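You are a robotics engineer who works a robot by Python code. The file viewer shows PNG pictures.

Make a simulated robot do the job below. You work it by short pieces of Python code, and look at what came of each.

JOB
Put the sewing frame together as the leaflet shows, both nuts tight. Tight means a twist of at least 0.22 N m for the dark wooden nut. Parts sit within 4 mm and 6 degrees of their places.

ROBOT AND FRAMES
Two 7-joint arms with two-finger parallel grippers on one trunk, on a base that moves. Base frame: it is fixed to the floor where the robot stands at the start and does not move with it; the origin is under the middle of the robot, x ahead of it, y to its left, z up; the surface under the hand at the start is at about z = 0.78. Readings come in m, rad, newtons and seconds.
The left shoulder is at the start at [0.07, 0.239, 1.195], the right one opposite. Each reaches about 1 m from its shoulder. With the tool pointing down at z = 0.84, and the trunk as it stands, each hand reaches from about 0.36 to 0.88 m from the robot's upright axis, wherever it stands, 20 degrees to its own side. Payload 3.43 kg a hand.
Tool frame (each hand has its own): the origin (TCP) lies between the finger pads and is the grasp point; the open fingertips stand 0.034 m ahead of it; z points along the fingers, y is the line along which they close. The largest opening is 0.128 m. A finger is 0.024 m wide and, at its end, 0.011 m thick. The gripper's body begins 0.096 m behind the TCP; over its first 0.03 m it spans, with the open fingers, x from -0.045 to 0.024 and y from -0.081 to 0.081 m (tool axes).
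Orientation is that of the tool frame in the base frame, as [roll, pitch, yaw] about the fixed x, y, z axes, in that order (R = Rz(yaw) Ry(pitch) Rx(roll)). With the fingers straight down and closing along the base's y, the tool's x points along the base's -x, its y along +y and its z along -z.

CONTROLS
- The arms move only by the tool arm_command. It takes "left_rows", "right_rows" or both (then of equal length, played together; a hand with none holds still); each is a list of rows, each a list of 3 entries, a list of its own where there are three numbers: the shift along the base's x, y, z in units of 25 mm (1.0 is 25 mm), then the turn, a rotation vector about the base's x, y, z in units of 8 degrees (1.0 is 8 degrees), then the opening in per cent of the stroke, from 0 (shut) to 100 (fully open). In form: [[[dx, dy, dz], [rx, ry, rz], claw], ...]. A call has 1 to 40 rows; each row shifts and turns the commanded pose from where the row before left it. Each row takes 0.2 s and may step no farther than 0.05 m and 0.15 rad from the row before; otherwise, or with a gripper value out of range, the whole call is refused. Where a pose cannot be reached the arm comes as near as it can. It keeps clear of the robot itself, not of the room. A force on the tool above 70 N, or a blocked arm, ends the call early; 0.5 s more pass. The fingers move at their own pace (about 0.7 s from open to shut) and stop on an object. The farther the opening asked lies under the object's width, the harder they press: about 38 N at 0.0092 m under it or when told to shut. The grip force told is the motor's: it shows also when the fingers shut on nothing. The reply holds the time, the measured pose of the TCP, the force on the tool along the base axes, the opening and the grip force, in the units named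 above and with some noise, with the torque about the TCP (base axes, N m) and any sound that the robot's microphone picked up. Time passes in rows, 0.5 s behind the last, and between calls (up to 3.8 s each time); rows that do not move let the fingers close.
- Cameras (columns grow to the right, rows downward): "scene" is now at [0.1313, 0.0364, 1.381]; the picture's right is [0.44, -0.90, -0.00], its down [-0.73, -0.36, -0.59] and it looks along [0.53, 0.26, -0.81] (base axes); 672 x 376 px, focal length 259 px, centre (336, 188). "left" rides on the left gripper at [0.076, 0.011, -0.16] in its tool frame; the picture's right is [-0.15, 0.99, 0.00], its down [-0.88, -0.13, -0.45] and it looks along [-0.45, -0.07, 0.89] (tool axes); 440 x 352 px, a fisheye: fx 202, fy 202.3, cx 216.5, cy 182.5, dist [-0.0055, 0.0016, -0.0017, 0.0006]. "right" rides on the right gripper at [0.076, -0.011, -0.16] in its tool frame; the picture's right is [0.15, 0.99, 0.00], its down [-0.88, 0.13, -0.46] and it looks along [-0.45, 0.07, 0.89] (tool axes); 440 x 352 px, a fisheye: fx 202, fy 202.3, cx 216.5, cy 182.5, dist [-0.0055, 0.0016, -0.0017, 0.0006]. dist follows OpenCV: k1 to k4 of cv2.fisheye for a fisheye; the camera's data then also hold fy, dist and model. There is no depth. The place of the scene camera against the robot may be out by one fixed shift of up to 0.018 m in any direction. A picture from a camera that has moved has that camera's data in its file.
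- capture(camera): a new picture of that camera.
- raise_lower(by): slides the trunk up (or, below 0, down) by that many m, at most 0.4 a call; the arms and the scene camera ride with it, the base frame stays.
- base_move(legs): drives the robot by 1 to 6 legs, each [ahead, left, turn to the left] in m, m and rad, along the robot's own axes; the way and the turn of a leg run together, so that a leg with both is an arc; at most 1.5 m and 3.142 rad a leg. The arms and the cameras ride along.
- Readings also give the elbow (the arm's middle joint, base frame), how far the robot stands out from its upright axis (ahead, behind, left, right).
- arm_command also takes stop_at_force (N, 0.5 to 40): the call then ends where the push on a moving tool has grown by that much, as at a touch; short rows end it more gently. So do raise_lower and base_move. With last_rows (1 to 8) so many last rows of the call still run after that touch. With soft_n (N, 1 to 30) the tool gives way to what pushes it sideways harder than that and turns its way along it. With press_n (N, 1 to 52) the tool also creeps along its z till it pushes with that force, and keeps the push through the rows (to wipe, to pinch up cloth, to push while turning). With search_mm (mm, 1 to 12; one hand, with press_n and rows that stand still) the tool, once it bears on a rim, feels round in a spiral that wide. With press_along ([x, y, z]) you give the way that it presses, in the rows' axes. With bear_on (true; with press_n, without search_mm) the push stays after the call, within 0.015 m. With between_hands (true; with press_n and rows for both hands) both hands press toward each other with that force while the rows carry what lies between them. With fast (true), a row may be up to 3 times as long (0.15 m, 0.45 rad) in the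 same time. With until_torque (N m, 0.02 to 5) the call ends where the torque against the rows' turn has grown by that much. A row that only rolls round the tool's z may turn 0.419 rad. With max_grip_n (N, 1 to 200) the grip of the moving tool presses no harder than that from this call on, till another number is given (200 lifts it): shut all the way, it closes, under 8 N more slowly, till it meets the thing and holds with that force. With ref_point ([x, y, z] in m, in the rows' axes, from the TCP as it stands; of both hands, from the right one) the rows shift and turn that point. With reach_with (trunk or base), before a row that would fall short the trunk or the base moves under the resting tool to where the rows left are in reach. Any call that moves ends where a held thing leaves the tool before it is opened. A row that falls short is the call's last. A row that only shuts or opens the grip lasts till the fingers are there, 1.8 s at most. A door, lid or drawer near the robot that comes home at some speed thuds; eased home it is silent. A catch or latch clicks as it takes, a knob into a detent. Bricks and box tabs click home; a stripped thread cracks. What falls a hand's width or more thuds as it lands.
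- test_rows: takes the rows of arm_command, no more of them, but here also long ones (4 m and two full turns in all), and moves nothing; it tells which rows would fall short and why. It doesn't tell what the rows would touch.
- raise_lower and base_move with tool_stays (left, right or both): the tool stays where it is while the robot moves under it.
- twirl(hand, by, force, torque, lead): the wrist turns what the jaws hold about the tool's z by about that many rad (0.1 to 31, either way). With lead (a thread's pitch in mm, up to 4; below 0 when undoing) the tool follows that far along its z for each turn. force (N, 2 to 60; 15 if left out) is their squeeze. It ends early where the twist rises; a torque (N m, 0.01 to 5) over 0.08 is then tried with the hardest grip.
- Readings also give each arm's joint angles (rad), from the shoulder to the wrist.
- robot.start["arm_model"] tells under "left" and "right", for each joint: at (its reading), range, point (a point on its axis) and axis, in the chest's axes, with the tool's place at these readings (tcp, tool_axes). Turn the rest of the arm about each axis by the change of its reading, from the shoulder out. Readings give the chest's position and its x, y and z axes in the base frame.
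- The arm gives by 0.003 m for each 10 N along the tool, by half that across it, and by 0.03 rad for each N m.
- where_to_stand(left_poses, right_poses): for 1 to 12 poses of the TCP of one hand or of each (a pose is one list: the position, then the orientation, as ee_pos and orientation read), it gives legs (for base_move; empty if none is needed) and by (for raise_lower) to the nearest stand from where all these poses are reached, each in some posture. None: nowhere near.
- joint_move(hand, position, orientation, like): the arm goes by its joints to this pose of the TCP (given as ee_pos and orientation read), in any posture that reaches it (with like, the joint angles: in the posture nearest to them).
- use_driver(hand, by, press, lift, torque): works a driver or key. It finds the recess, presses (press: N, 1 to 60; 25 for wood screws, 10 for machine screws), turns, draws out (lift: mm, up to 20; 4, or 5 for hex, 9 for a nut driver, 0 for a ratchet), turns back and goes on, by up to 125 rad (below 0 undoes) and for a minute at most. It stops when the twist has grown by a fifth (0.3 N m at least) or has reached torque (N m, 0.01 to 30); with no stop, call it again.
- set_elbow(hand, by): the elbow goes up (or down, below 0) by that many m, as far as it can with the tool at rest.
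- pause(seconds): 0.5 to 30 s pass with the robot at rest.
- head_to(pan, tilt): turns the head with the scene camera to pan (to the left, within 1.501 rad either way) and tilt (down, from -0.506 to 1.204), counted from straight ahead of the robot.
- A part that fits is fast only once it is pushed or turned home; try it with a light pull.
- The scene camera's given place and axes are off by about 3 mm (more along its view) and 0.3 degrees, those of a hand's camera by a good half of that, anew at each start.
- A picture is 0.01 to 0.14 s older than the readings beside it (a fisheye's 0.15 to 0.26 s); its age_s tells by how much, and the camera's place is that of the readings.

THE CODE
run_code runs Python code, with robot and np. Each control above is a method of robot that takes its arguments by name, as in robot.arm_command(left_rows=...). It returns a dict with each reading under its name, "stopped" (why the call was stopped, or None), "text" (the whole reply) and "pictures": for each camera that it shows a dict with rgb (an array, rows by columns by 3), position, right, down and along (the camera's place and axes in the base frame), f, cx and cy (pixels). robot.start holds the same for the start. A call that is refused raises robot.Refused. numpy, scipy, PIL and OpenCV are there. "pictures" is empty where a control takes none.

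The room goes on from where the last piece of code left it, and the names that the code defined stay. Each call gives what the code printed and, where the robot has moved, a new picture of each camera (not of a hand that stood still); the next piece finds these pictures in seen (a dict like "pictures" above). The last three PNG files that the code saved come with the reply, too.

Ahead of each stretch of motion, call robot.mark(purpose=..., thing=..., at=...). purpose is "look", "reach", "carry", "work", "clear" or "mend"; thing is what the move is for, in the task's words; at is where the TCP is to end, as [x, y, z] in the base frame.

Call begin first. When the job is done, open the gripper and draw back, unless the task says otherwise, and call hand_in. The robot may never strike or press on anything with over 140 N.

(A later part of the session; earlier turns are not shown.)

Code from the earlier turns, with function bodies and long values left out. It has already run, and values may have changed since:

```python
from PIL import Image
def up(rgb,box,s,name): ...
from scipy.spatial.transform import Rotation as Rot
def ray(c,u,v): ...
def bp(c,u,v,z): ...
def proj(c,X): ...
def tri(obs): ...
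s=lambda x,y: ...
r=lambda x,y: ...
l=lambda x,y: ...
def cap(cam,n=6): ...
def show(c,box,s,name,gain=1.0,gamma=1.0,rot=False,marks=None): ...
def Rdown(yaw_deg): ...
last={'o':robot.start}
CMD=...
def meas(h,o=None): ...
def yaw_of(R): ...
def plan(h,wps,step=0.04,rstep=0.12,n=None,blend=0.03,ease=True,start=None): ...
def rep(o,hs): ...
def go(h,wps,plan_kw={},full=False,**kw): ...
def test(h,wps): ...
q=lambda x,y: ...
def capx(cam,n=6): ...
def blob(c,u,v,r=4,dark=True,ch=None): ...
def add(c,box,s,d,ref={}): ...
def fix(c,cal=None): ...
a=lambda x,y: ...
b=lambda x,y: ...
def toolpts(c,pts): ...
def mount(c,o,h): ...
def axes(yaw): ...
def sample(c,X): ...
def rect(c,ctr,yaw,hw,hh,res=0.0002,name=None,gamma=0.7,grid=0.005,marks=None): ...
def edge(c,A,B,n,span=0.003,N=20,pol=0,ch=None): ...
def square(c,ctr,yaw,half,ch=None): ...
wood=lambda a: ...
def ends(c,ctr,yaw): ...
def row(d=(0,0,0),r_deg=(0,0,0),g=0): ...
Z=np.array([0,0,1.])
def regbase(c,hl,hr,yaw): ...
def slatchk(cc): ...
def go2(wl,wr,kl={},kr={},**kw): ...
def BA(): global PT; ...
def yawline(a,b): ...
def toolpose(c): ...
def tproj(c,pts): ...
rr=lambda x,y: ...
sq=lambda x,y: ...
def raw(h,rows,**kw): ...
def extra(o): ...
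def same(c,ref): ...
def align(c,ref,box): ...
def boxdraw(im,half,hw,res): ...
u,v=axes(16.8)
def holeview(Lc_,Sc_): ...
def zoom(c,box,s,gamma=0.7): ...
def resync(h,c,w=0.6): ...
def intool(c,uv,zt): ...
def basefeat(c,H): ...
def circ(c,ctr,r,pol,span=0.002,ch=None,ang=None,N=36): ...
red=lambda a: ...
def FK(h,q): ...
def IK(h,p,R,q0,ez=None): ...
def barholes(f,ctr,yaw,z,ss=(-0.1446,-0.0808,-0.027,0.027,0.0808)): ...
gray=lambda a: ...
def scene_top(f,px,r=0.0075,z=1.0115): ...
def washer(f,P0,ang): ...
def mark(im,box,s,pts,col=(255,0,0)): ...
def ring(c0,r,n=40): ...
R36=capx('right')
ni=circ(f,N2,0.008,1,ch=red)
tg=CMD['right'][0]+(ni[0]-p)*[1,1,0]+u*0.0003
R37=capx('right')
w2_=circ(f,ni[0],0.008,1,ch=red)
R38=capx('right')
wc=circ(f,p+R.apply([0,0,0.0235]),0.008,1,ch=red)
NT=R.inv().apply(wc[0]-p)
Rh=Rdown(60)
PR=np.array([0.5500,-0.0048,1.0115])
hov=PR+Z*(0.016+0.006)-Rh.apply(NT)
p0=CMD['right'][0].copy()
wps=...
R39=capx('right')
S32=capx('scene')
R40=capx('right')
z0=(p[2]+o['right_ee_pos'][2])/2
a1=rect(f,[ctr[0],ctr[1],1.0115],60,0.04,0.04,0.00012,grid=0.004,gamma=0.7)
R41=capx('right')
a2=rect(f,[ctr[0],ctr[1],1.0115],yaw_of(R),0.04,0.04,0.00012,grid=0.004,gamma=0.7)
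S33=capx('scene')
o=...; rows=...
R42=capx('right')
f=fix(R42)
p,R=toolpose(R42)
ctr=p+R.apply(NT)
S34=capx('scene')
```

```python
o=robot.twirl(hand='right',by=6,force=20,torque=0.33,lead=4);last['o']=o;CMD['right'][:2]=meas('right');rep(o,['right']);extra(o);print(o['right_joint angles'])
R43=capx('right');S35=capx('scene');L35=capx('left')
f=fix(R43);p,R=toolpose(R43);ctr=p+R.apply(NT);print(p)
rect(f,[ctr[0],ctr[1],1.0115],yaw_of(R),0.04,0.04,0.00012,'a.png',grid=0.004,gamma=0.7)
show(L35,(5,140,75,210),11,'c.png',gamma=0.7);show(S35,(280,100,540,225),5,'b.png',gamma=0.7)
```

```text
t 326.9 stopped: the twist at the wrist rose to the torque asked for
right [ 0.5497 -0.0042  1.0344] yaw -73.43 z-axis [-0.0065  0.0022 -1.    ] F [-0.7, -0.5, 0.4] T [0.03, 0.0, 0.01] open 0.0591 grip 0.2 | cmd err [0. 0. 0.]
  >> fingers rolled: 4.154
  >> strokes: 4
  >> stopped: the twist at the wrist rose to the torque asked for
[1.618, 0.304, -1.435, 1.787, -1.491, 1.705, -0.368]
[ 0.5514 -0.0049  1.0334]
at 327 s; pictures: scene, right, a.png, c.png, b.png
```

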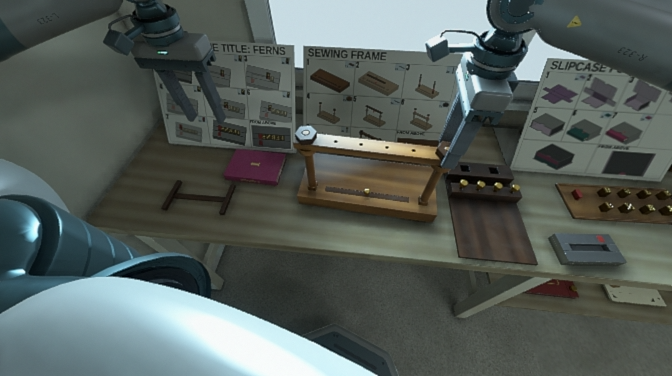

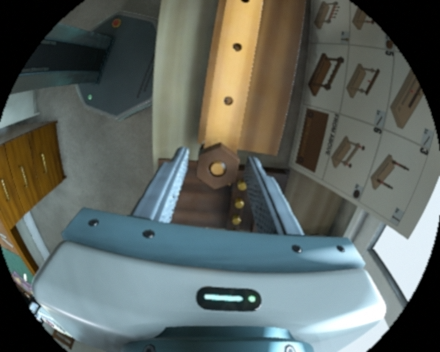

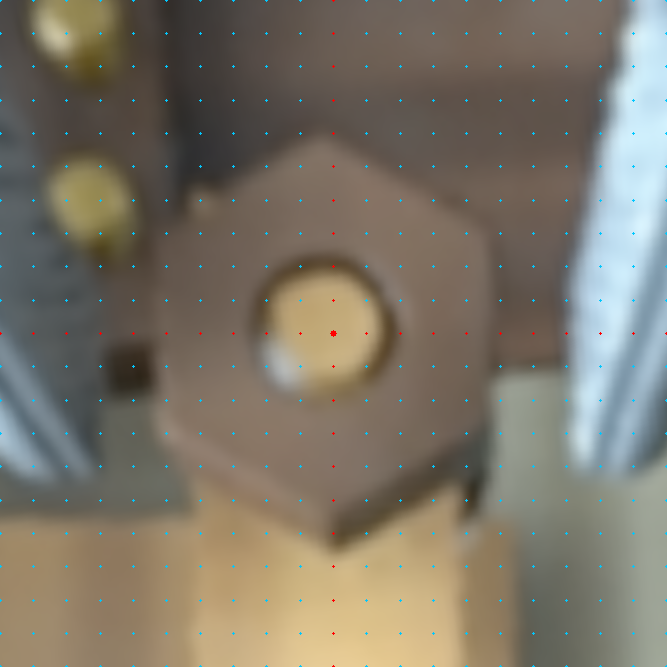

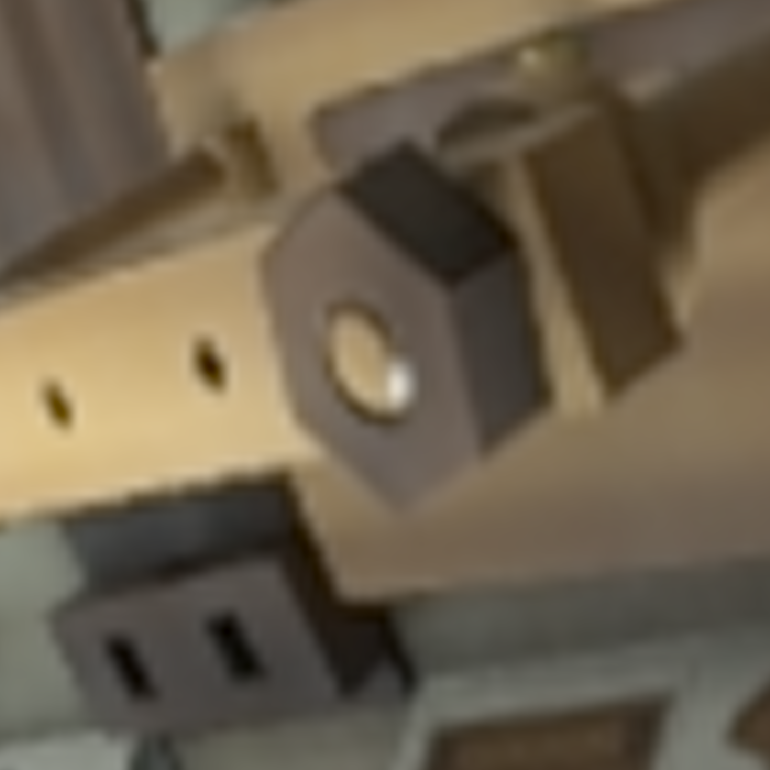

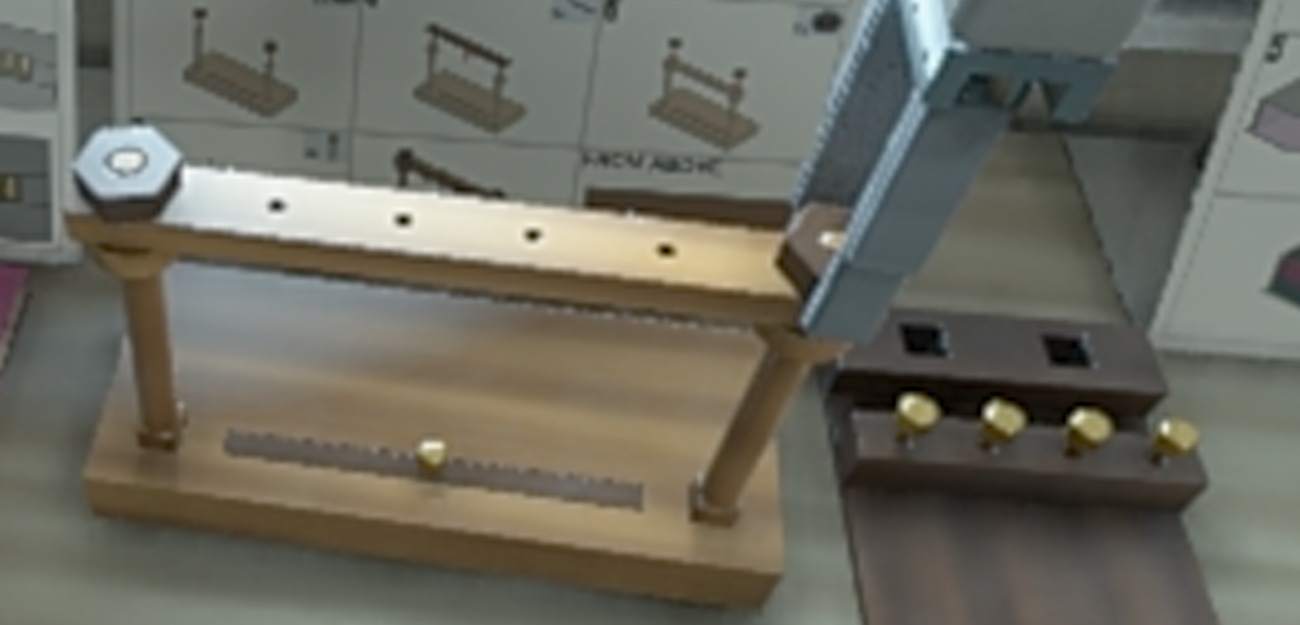

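```python
CMD['right'][0]=np.array([0.5503,-0.0048,1.034]);CMD['right'][1]=Rdown(-73.4);CMD['right'][2]=46
p0=CMD['right'][0].copy();G1=PT['g1']+[0,0.001,0];hov=np.array([G1[0],G1[1],0.90])
robot.mark(purpose='reach',thing='first brass peg',at=hov.tolist())
o=go('right',[(p0+Z*0.045,None,None),([G1[0]-0.005,G1[1]+0.004,1.07],Rdown(5),27),([G1[0],G1[1],1.0],None,None),(hov,None,None)],plan_kw=dict(step=0.038,blend=0.018))
R44=capx('right');f=fix(R44);p,R=toolpose(R44)
gold=lambda a:a[...,0]+a[...,1]-1.2*a[...,2]
gi=circ(f,G1,0.009,-1,ch=gold,span=0.003,ang=(-100,110));print(gi,p,gi[0]-p)
show(R44,(130,110,270,200),9,'a.png',gamma=0.7,marks=list(proj(f,[gi[0],PT['g2'],PT['g3'],PT['g4']])))
S36=capx('scene');show(S35,(448,170,528,205),16,'b.png',gamma=0.6);show(S36,(400,60,580,220),6,'c.png',gamma=0.7)
```

```text
t 331.4 stopped: None
right [ 0.6427 -0.0888  0.899 ] yaw 5.37 z-axis [-0.0071 -0.0103 -0.9999] F [-0.2, 0.4, 0.1] T [-0.03, 0.02, 0.02] open 0.0345 grip 0.1 | cmd err [-0.0007 -0.0015 -0.001 ]
(array([ 0.6417, -0.0879,  0.8389]), np.float64(0.008360287433081247), 0.00022349122333315005) [ 0.6435 -0.0898  0.8985] [-0.0019  0.0019 -0.0596]
at 331 s; pictures: scene, right, a.png, b.png, c.png
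```

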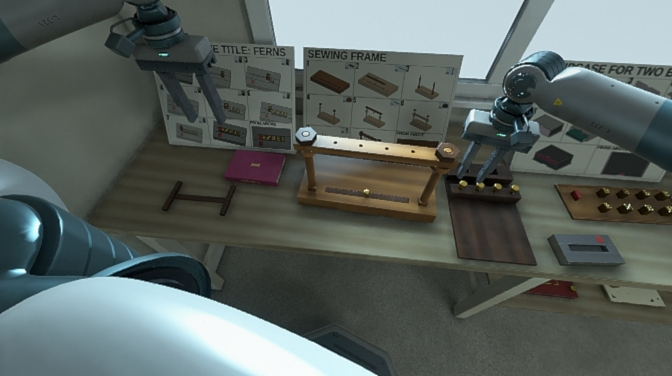

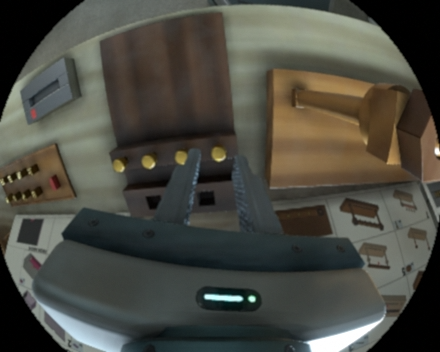

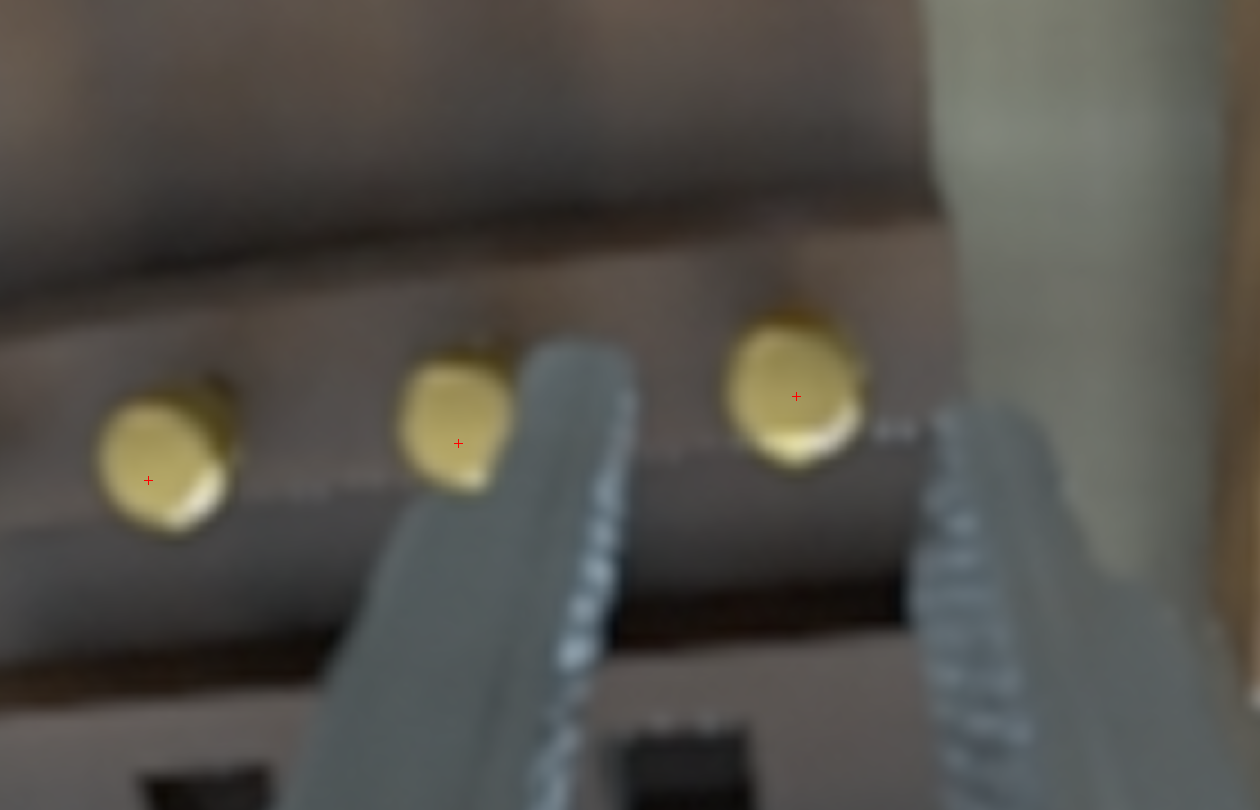

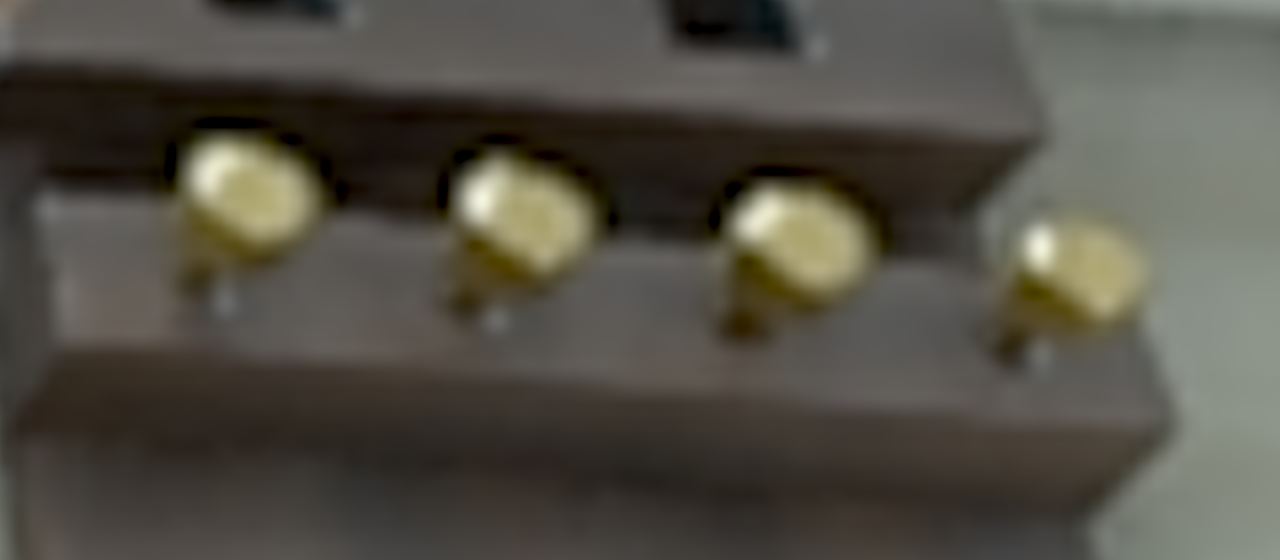

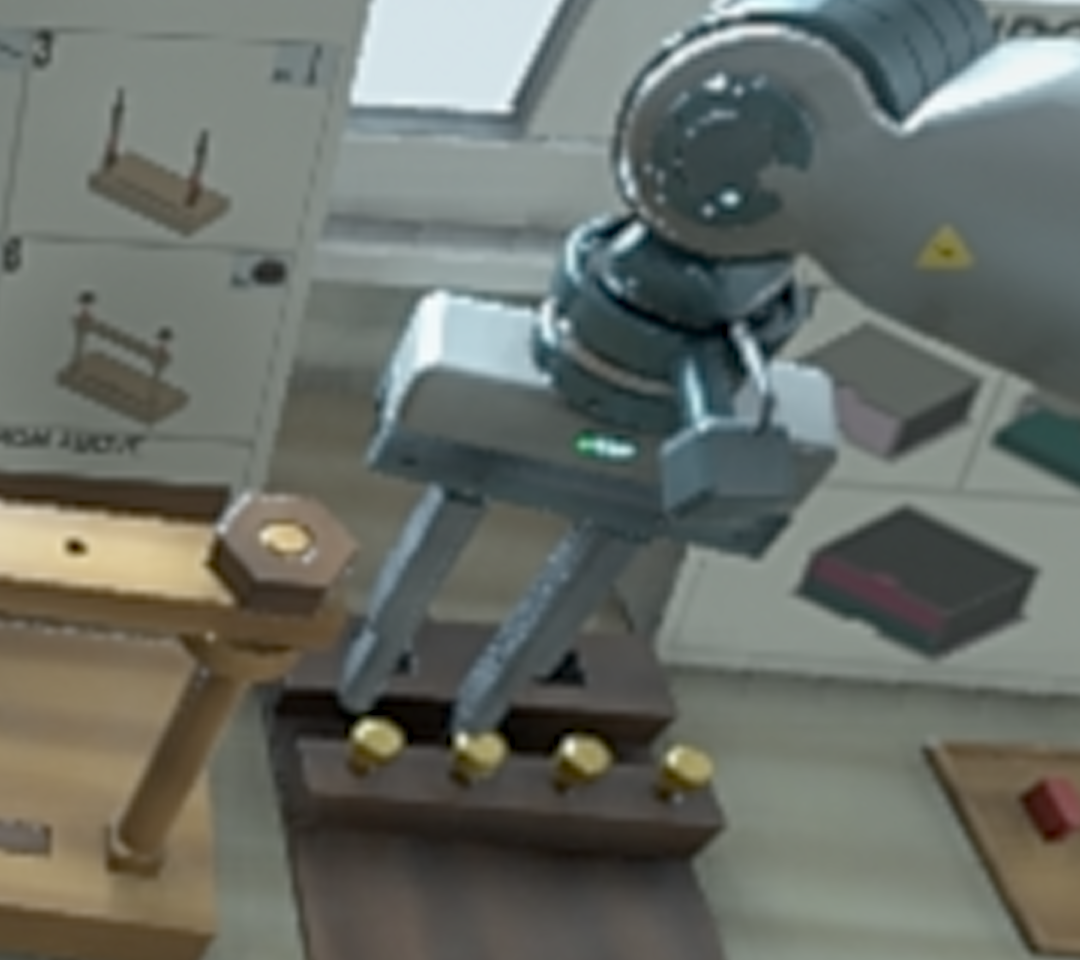

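```python
def pickpeg(c,G0,name):
    f=fix(c);p,R=toolpose(c);yw=yaw_of(R)
    gi=circ(f,G0,0.0085,-1,ch=gold,span=0.003,ang=(yw-105,yw+105));print(gi,gi[0]-p)
    resync('right',c)
    tg=CMD['right'][0]+(gi[0]-p)*[1,1,0];tg[2]=0.8645
    robot.mark(purpose='reach',thing=name,at=tg.tolist())
    o=go('right',[(tg+Z*0.016,None,None),(tg,None,None)],plan_kw=dict(step=0.013,blend=0.006),stop_at_force=6)
    c2=capx('right');f=fix(c2);p,R=toolpose(c2);g2=circ(f,gi[0],0.0085,-1,ch=gold,span=0.003,ang=(yw-105,yw+105));print(g2,g2[0]-p)
    Image.fromarray(zoom(c2,(175,125,260,205),8)).save('a.png')
    assert not o['stopped'] and np.linalg.norm((g2[0]-p)[:2])<0.003 and g2[2]<0.0006 and 0.007<g2[1]<0.01
    o=raw('right',[row(g=0)],max_grip_n=20)
    assert 0.013<o['right_opening']<0.019
    return c2
R45=pickpeg(R44,G1,'first brass peg')
R46=capx('right')
PLb=np.array([0.4674,0.2716,0.9962]);PRb=np.array([0.5503,-0.005,0.9962]);db=(PLb-PRb)/np.linalg.norm(PLb-PRb);Cb=(PLb+PRb)/2
HOLES=[Cb+db*s_ for s_ in (0.0808,0.027,-0.027,-0.0808)]
robot.mark(purpose='carry',thing='first brass peg to the crossbar',at=(HOLES[0]+Z*0.085).tolist())
p0=CMD['right'][0].copy()
o=go('right',[(p0+Z*0.055,None,None)],plan_kw=dict(step=0.018))
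R47=capx('right');S37=capx('scene')
Image.fromarray(np.hstack([zoom(c,(190,135,245,190),8) for c in (R45,R46,R47)])).save('a.png')
show(S37,(448,150,508,205),16,'b.png',gamma=0.6)
```

```text
(array([ 0.6417, -0.0879,  0.8389]), np.float64(0.008354280024501531), 0.00022227519627989145) [-0.0019  0.0019 -0.0596]
t 333.4 stopped: None
right [ 0.6414 -0.0863  0.8651] yaw 5.37 z-axis [-0.0071 -0.0103 -0.9999] F [0.5, 0.1, 0.2] T [0.03, 0.01, -0.02] open 0.0345 grip 0.1 | cmd err [0.     0.0003 0.0006]
(array([ 0.6429, -0.0868,  0.8389]), np.float64(0.00827989801525641), 0.0002306232537067322) [ 0.0015  0.0003 -0.0243]
t 334.6 stopped: None
right [ 0.641  -0.0864  0.8652] yaw 5.36 z-axis [-0.0043 -0.008  -1.    ] F [0.3, 0.4, -0.3] T [0.0, 0.01, -0.04] open 0.0169 grip 17.1 | cmd err [-0.0004  0.0002  0.0007]
t 336.1 stopped: None
right [ 0.6408 -0.0856  0.921 ] yaw 5.36 z-axis [-0.0043 -0.008  -1.    ] F [0.5, -0.7, 0.3] T [0.02, -0.05, 0.0] open 0.0169 grip 17.0 | cmd err [-0.0006  0.001   0.0015]
at 336 s; pictures: scene, right, a.png, b.png
```

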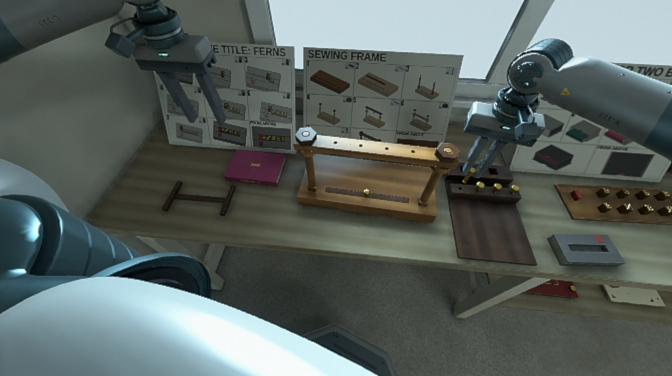

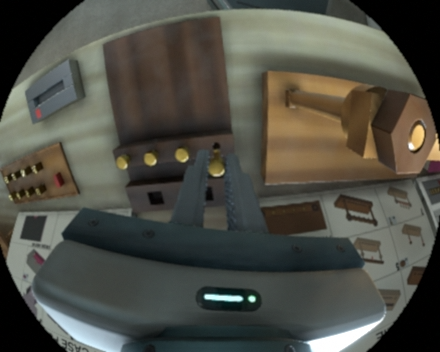

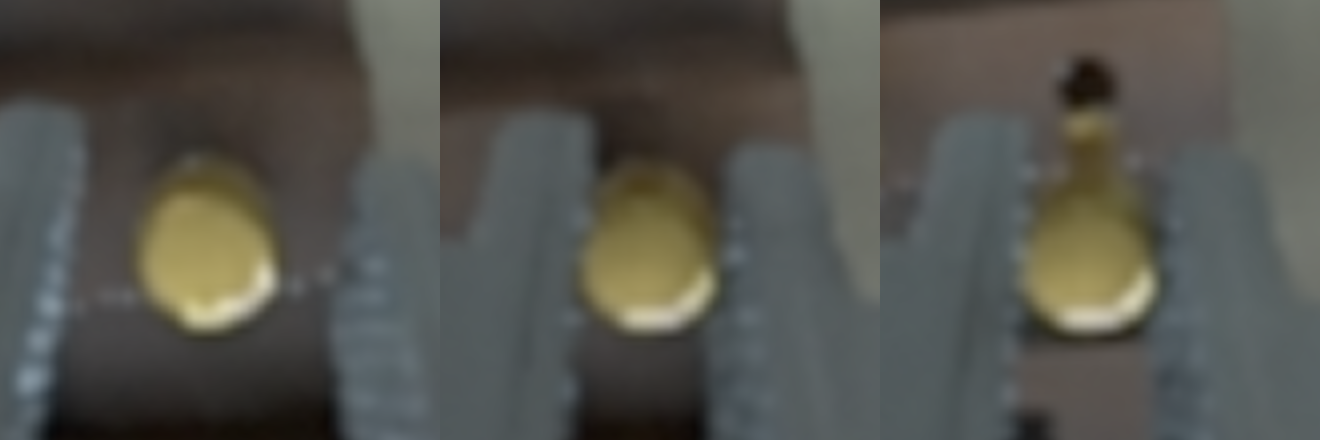

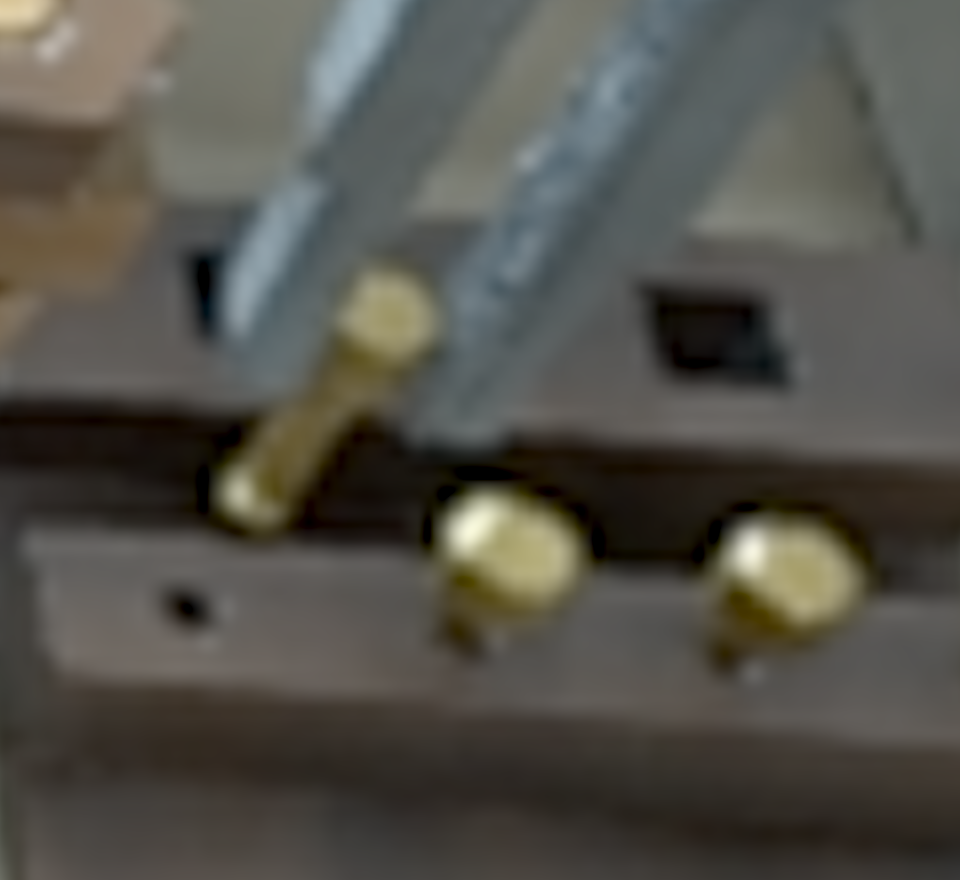

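```python
t_=tri([(fix(R47),216.5,150.9),(fix(S37),448+250/16,150+497/16)]);p,R=toolpose(R47);print(t_,R.inv().apply(t_[0]-p))
hd=tri([(fix(R47),190+211/8,135+272/8),(fix(S37),448+388/16,150+315/16)]);print(hd,R.inv().apply(hd[0]-p))
ZB=R.inv().apply(t_[0]-p)[2]
print(intool(R47,(216.5,150.9),ZB),intool(R47,(190+211/8,135+272/8),0.026))
```

```text
(array([ 0.6396, -0.0861,  0.8499]), [array([-0.1, -0.1]), array([-0.1, -0.1])]) [0.0011 0.0002 0.0699]
(array([ 0.6424, -0.087 ,  0.896 ]), [array([-1.7, -1.7]), array([-0.7, -0.7])]) [-0.0012 -0.0012  0.0238]
[0.001  0.0003 0.0699] [-0.0037  0.0009  0.026 ]
at 336 s; pictures: none, as the robot has not moved
```

```python
def pegpose(head,ball,yaw,frac=0.9):
    a=(ball-head)/np.linalg.norm(ball-head);ax=np.cross(a,[0,0,1.]);ang=np.arcsin(np.linalg.norm(ax))
    print('lean',np.degrees(ang))
    return Rdown(yaw)*Rot.from_rotvec(ax/np.linalg.norm(ax)*ang*frac)
BALL=np.array([0.001,0.0003,0.070]);HEAD=np.array([-0.0033,0.0007,0.026])
Rp=pegpose(HEAD,BALL,16.8);hov=HOLES[0]+Z*0.014-Rp.apply(BALL);print(hov,Rp.apply(BALL-HEAD))
p0=CMD['right'][0].copy()
wps=[(p0+Z*0.12,None,None),([0.615,-0.05,1.105],Rdown(10),None),([0.53,0.10,1.11],Rp,None),([hov[0],hov[1]-0.008,1.10],None,None),(hov,None,None)]
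o=go('right',wps,plan_kw=dict(step=0.04,blend=0.02))
def pegview(k,BALL,zb=0.9962):
    c=capx('right');f=fix(c);p,R=toolpose(c);b=p+R.apply(BALL)
    out=[]
    for j,H in enumerate(HOLES):
        try:
            px=proj(f,H)
            if j==k: out.append(None);continue
            px=blob(f,*px,r=0.008*202/np.linalg.norm(H-f['position']));h=circ(f,bp(f,*px,zb),0.004,1,ch=red,span=0.0015);out.append(h);print(j,h[0]-H,h[1:])
        except Exception as e: out.append(None)
    rect(f,[b[0],b[1],zb],16.8,0.03,0.03,0.000075,'a.png',grid=0.004,gamma=0.7,)
    print('ball',b,'ball-hole',b-HOLES[k]);return c,out,b
R48,hh,b=pegview(0,BALL)
L36=capx('left');S38=capx('scene');show(L36,(0,145,60,205),13,'c.png',gamma=0.7);show(S38,(310,105,360,160),14,'b.png',gamma=0.8)
```

```text
lean 5.605580625619402
[0.481  0.2084 1.08  ] [-0.0004 -0.0002 -0.0442]
t 339.6 stopped: None
right [0.4811 0.2089 1.0807] yaw 16.96 z-axis [ 0.0729  0.028  -0.9969] F [-0.3, 0.4, -1.0] T [-0.04, 0.02, 0.01] open 0.0169 grip 17.6 | cmd err [0.0001 0.0005 0.0007]
1 [0.0012 0.0038 0.    ] (np.float64(0.003565084146300948), 9.27899740538812e-05)
2 [0.0012 0.0045 0.    ] (np.float64(0.003533489443561963), 4.6816694621580274e-05)
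3 [0.001 0.005 0.   ] (np.float64(0.003434559142005353), 5.032060269227816e-05)
ball [0.4872 0.212  1.0114] ball-hole [0.0016 0.0013 0.0152]
at 340 s; pictures: scene, right, a.png, c.png, b.png
```

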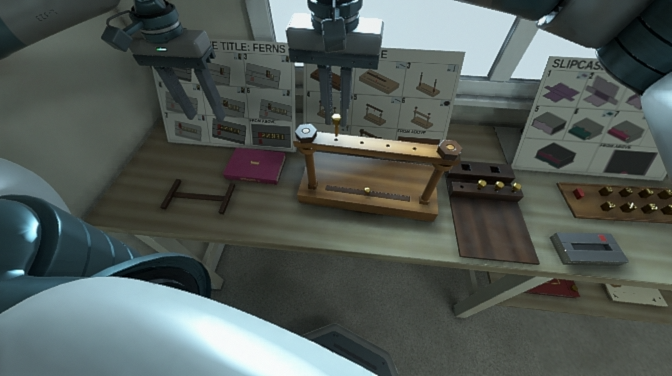

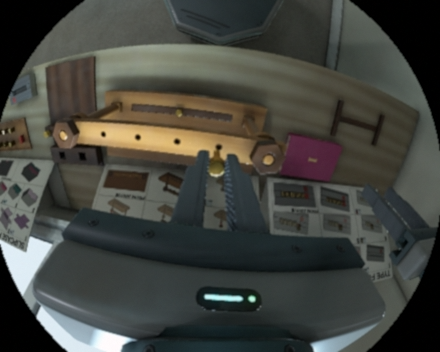

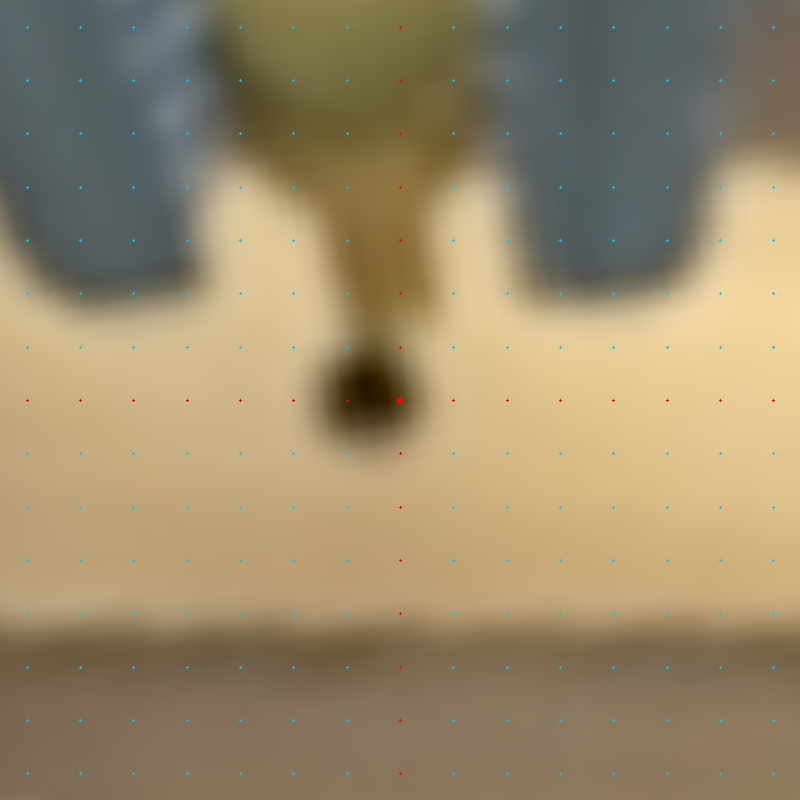

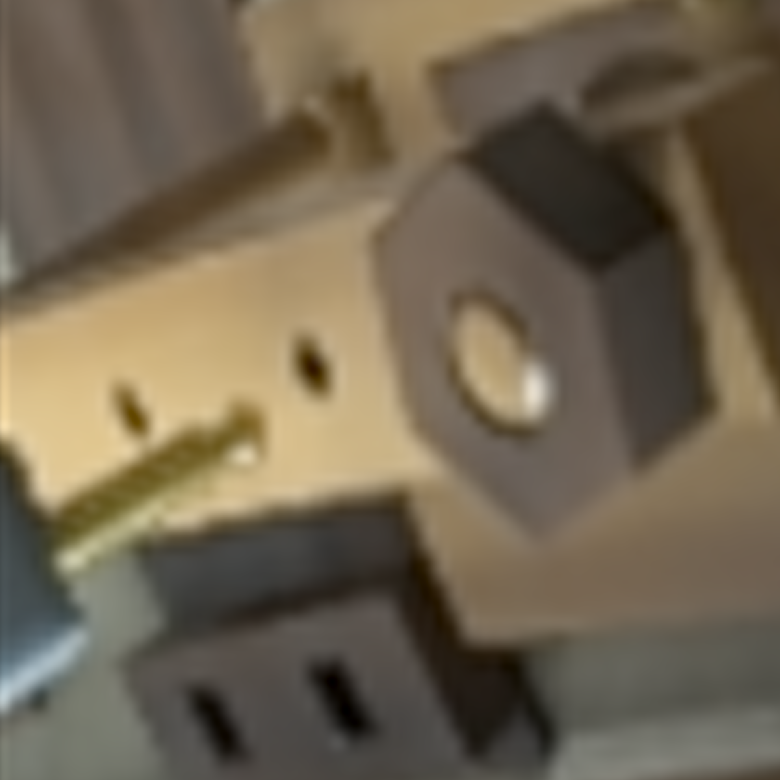

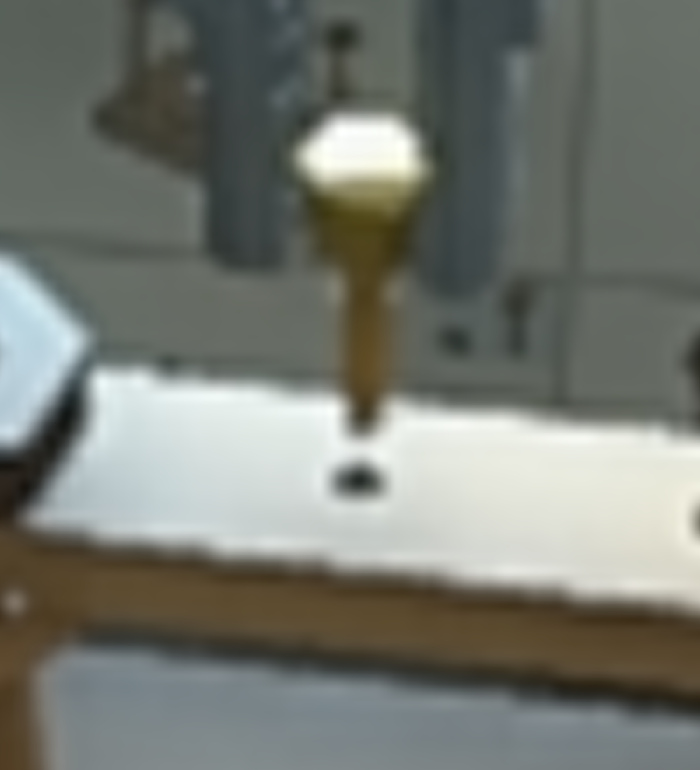

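```python
SS=np.array([0.0808,0.027,-0.027,-0.0808])
def pegoff(c,k,BALL,free):
    f=fix(c);p,R=toolpose(c);b=p+R.apply(BALL);zb=0.9962;pts=[]
    for j in free:
        H=HOLES[j]+[0.001,0.002,0];px=blob(f,*proj(f,H),r=0.0085*202/np.linalg.norm(H-f['position']))
        h=circ(f,bp(f,*px,zb),0.0038,1,ch=red,span=0.0015,ang=(80,315) if j==k else None);pts.append(h[0])
    pts=np.array(pts);print((pts-np.array(HOLES)[list(free)])[:,:2].round(4).tolist())
    if len(free)>1:
        sl=np.polyfit(SS[list(free)],pts@db,1)[0];foot=f['position'];pts=foot+(pts-foot)/sl
    h=pts[list(free).index(k)];print('plane z',h[2],'hole-ball (u,v,z)',(h-b)@np.c_[u,v,Z]);return h-b
d=pegoff(R48,0,BALL,(0,1,2,3))
fl,fs=fix(L36),fix(S38)
hl_=tri([(fl,312/13,145+365/13),(fs,310+358/14,105+480/14)]);bl_=tri([(fl,243/13,145+432/13),(fs,310+365/14,105+420/14)]);print(hl_,bl_,(hl_[0]-bl_[0])@np.c_[u,v,Z])
```

```text
[[0.0021, 0.0038], [0.0011, 0.0039], [0.0012, 0.0045], [0.001, 0.005]]
plane z 0.9938993377471834 hole-ball (u,v,z) [ 0.0022  0.0024 -0.0175]
(array([0.4864, 0.2103, 0.9957]), [array([ 0.1, -0.3]), array([ 0.1, -0.2])]) (array([0.4881, 0.2095, 1.0081]), [array([ 0.4, -1.1]), array([ 0.3, -0.8])]) [-0.0015  0.0013 -0.0124]
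at 340 s; pictures: none, as the robot has not moved
```

```python
fr=fix(R48)
hpx=blob(fr,*proj(fr,HOLES[0]+[0.001,0.003,0]),r=5)
H3=tri([(fl,312/13,145+365/13),(fr,*hpx),(fs,310+358/14,105+480/14)]);print(H3,hpx)
def shifted(f,px,X):
    d=dict(f);r_=ray(f,*px);w=X-f['position'];d['position']=f['position']+(w-r_*(w@r_));return d
fl2,fr2,fs2=shifted(fl,(312/13,145+365/13),H3[0]),shifted(fr,hpx,H3[0]),shifted(fs,(310+358/14,105+480/14),H3[0])
for obs in ([(fl2,243/13,145+432/13),(fr2,216.5,150.9)],[(fl2,243/13,145+432/13),(fr2,216.5,150.9),(fs2,310+365/14,105+420/14)]):
    b3=tri(obs);print(b3,(H3[0]-b3[0])@np.c_[u,v,Z])
show(R48,(200,135,235,180),22,'a.png',gamma=0.9,marks=[(216.5,150.9),hpx])
```

```text
(array([0.4867, 0.2121, 0.9964]), [array([0.5, 0.3]), array([-1.2, -1.7]), array([-0.6, -0.9])]) [218.0432 147.767 ]
(array([0.4883, 0.2105, 1.0087]), [array([-0.1, -1. ]), array([-0.2,  1.2])]) [-0.001   0.0021 -0.0123]
(array([0.4879, 0.2108, 1.0086]), [array([ 0.1, -1.2]), array([0.2, 1. ]), array([ 0.3, -0.3])]) [-0.0008  0.0016 -0.0122]
at 340 s; pictures: a.png
```

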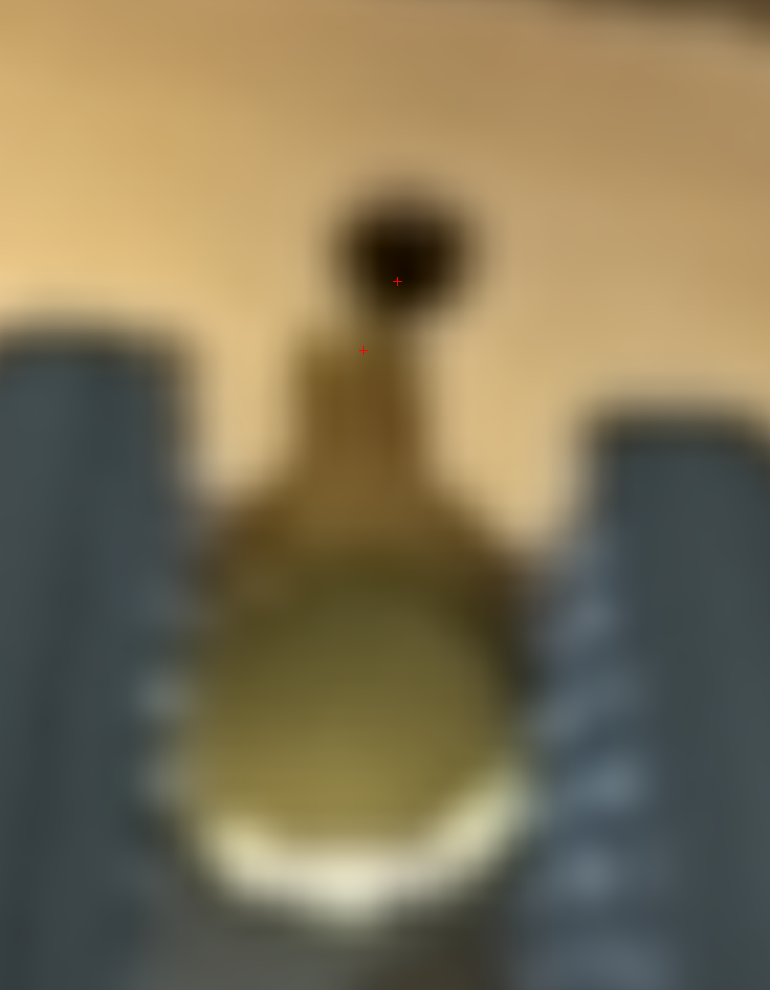

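```python
d=-u*0.0013+v*0.0021
robot.mark(purpose='carry',thing='first brass peg into its hole',at=[0.480,0.210,1.031])
o=raw('right',[row(d*0.6-Z*0.002),row(d*0.4-Z*0.002)]+[row(-Z*0.003)]*4+[row(-Z*0.005)]*8,stop_at_force=3)
R49=capx('right');L37=capx('left');S39=capx('scene')
show(R49,(195,130,240,185),14,'a.png',gamma=0.9);show(L37,(0,145,60,205),12,'c.png',gamma=0.7);show(S39,(310,115,360,170),13,'b.png',gamma=0.8)
```

```text
t 341.1 stopped: stopped in row 5 (right hand): the force on the tool changed by as much as was asked; the commanded pose now lies on the row's line, as far along as the tool got
right [0.4782 0.2118 1.0747] yaw 17.20 z-axis [ 0.0735  0.0296 -0.9969] F [0.0, 0.7, 0.6] T [0.01, -0.07, -0.01] open 0.0169 grip 17.6 | cmd err [0. 0. 0.]
at 341 s; pictures: scene, right, a.png, c.png, b.png
```

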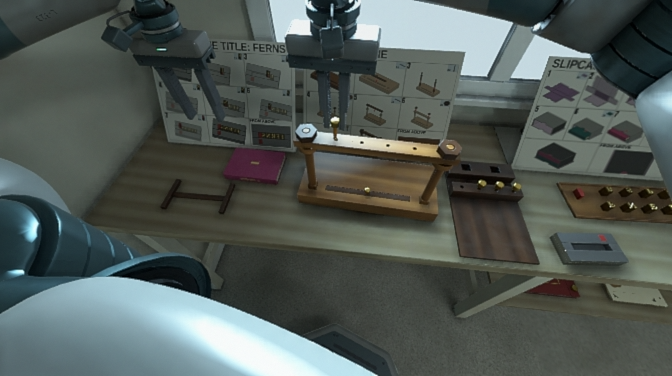

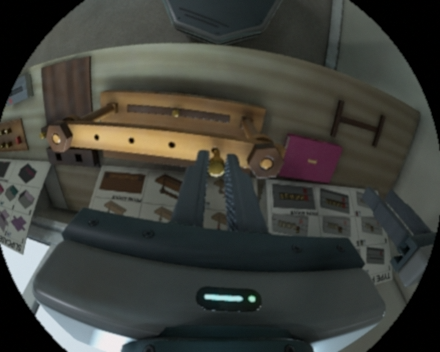

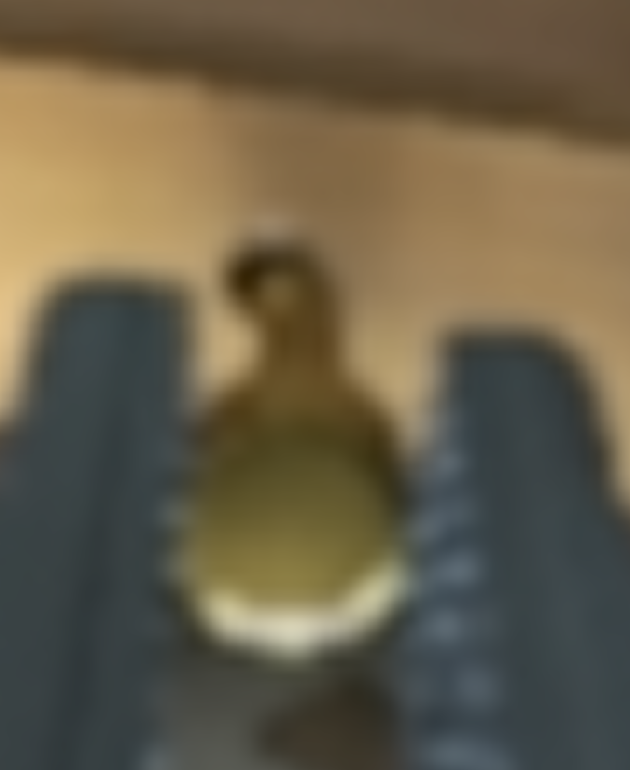

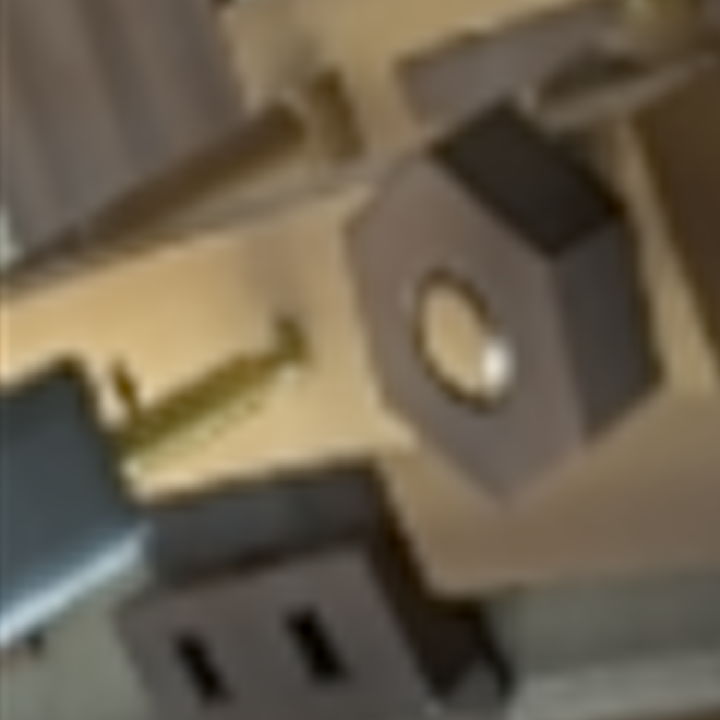

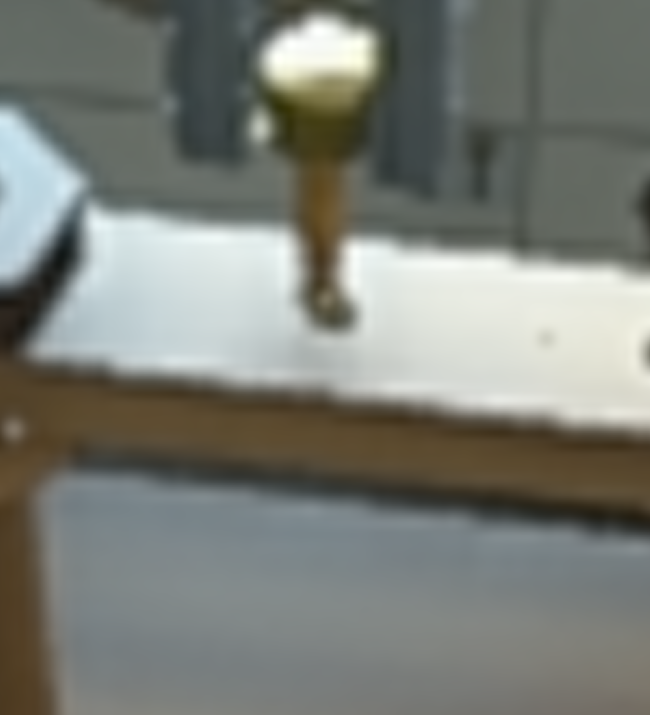

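```python
d=-v*0.0021-u*0.0006
o=raw('right',[row(d/4)]*4+[row()]*3,press_n=2)
R50=capx('right');L38=capx('left');S40=capx('scene')
show(R50,(195,130,240,185),14,'a.png',gamma=0.9);show(L38,(0,145,60,205),12,'c.png',gamma=0.7);show(S40,(310,115,360,170),13,'b.png',gamma=0.8)
```

```text
t 342.7 stopped: None
right [0.479  0.2094 1.0729] yaw 17.07 z-axis [ 0.0731  0.0272 -0.9969] F [0.5, 0.2, 0.0] T [-0.01, 0.06, -0.01] open 0.0169 grip 17.2 | cmd err [0. 0. 0.]
at 343 s; pictures: scene, a.png, c.png, b.png
```

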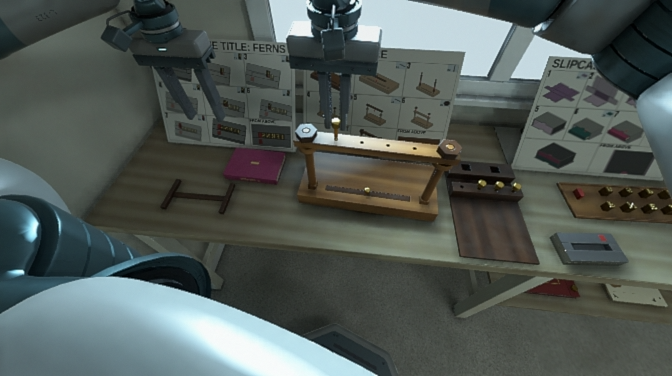

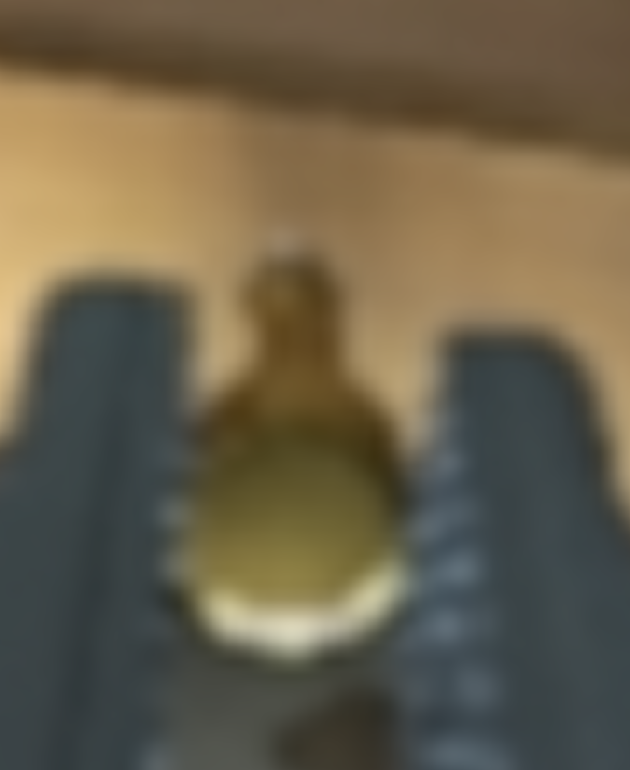

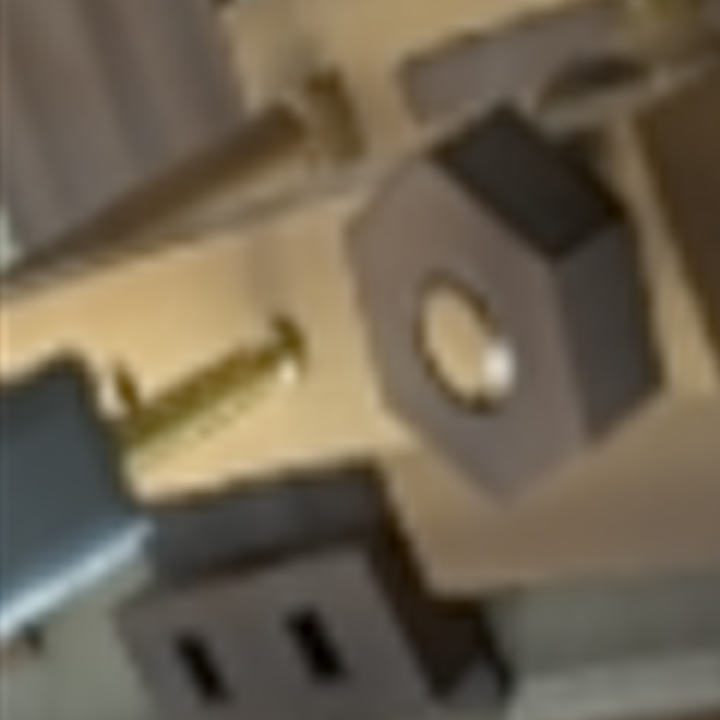

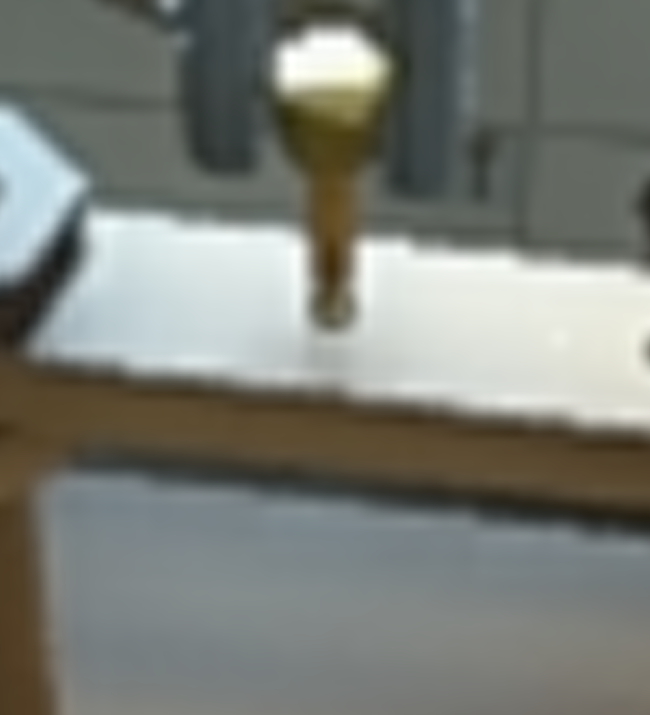

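```python
o=raw('right',[row(-Z*0.003)]*2+[row(-Z*0.005)]*8,stop_at_force=4)
R51=capx('right');L39=capx('left');S41=capx('scene')
show(R51,(195,130,240,185),14,'a.png',gamma=0.9);show(L39,(0,135,70,205),11,'c.png',gamma=0.7);show(S41,(310,115,360,170),13,'b.png',gamma=0.8)
```

```text
t 345.4 stopped: stopped in row 10 (right hand): the force on the tool changed by as much as was asked; the commanded pose now lies on the row's line, as far along as the tool got
right [0.4784 0.2094 1.0354] yaw 17.07 z-axis [ 0.0731  0.0272 -0.9969] F [1.3, 1.0, -0.4] T [0.04, 0.0, 0.01] open 0.0169 grip 16.8 | cmd err [0. 0. 0.]
at 345 s; pictures: scene, right, a.png, c.png, b.png
```

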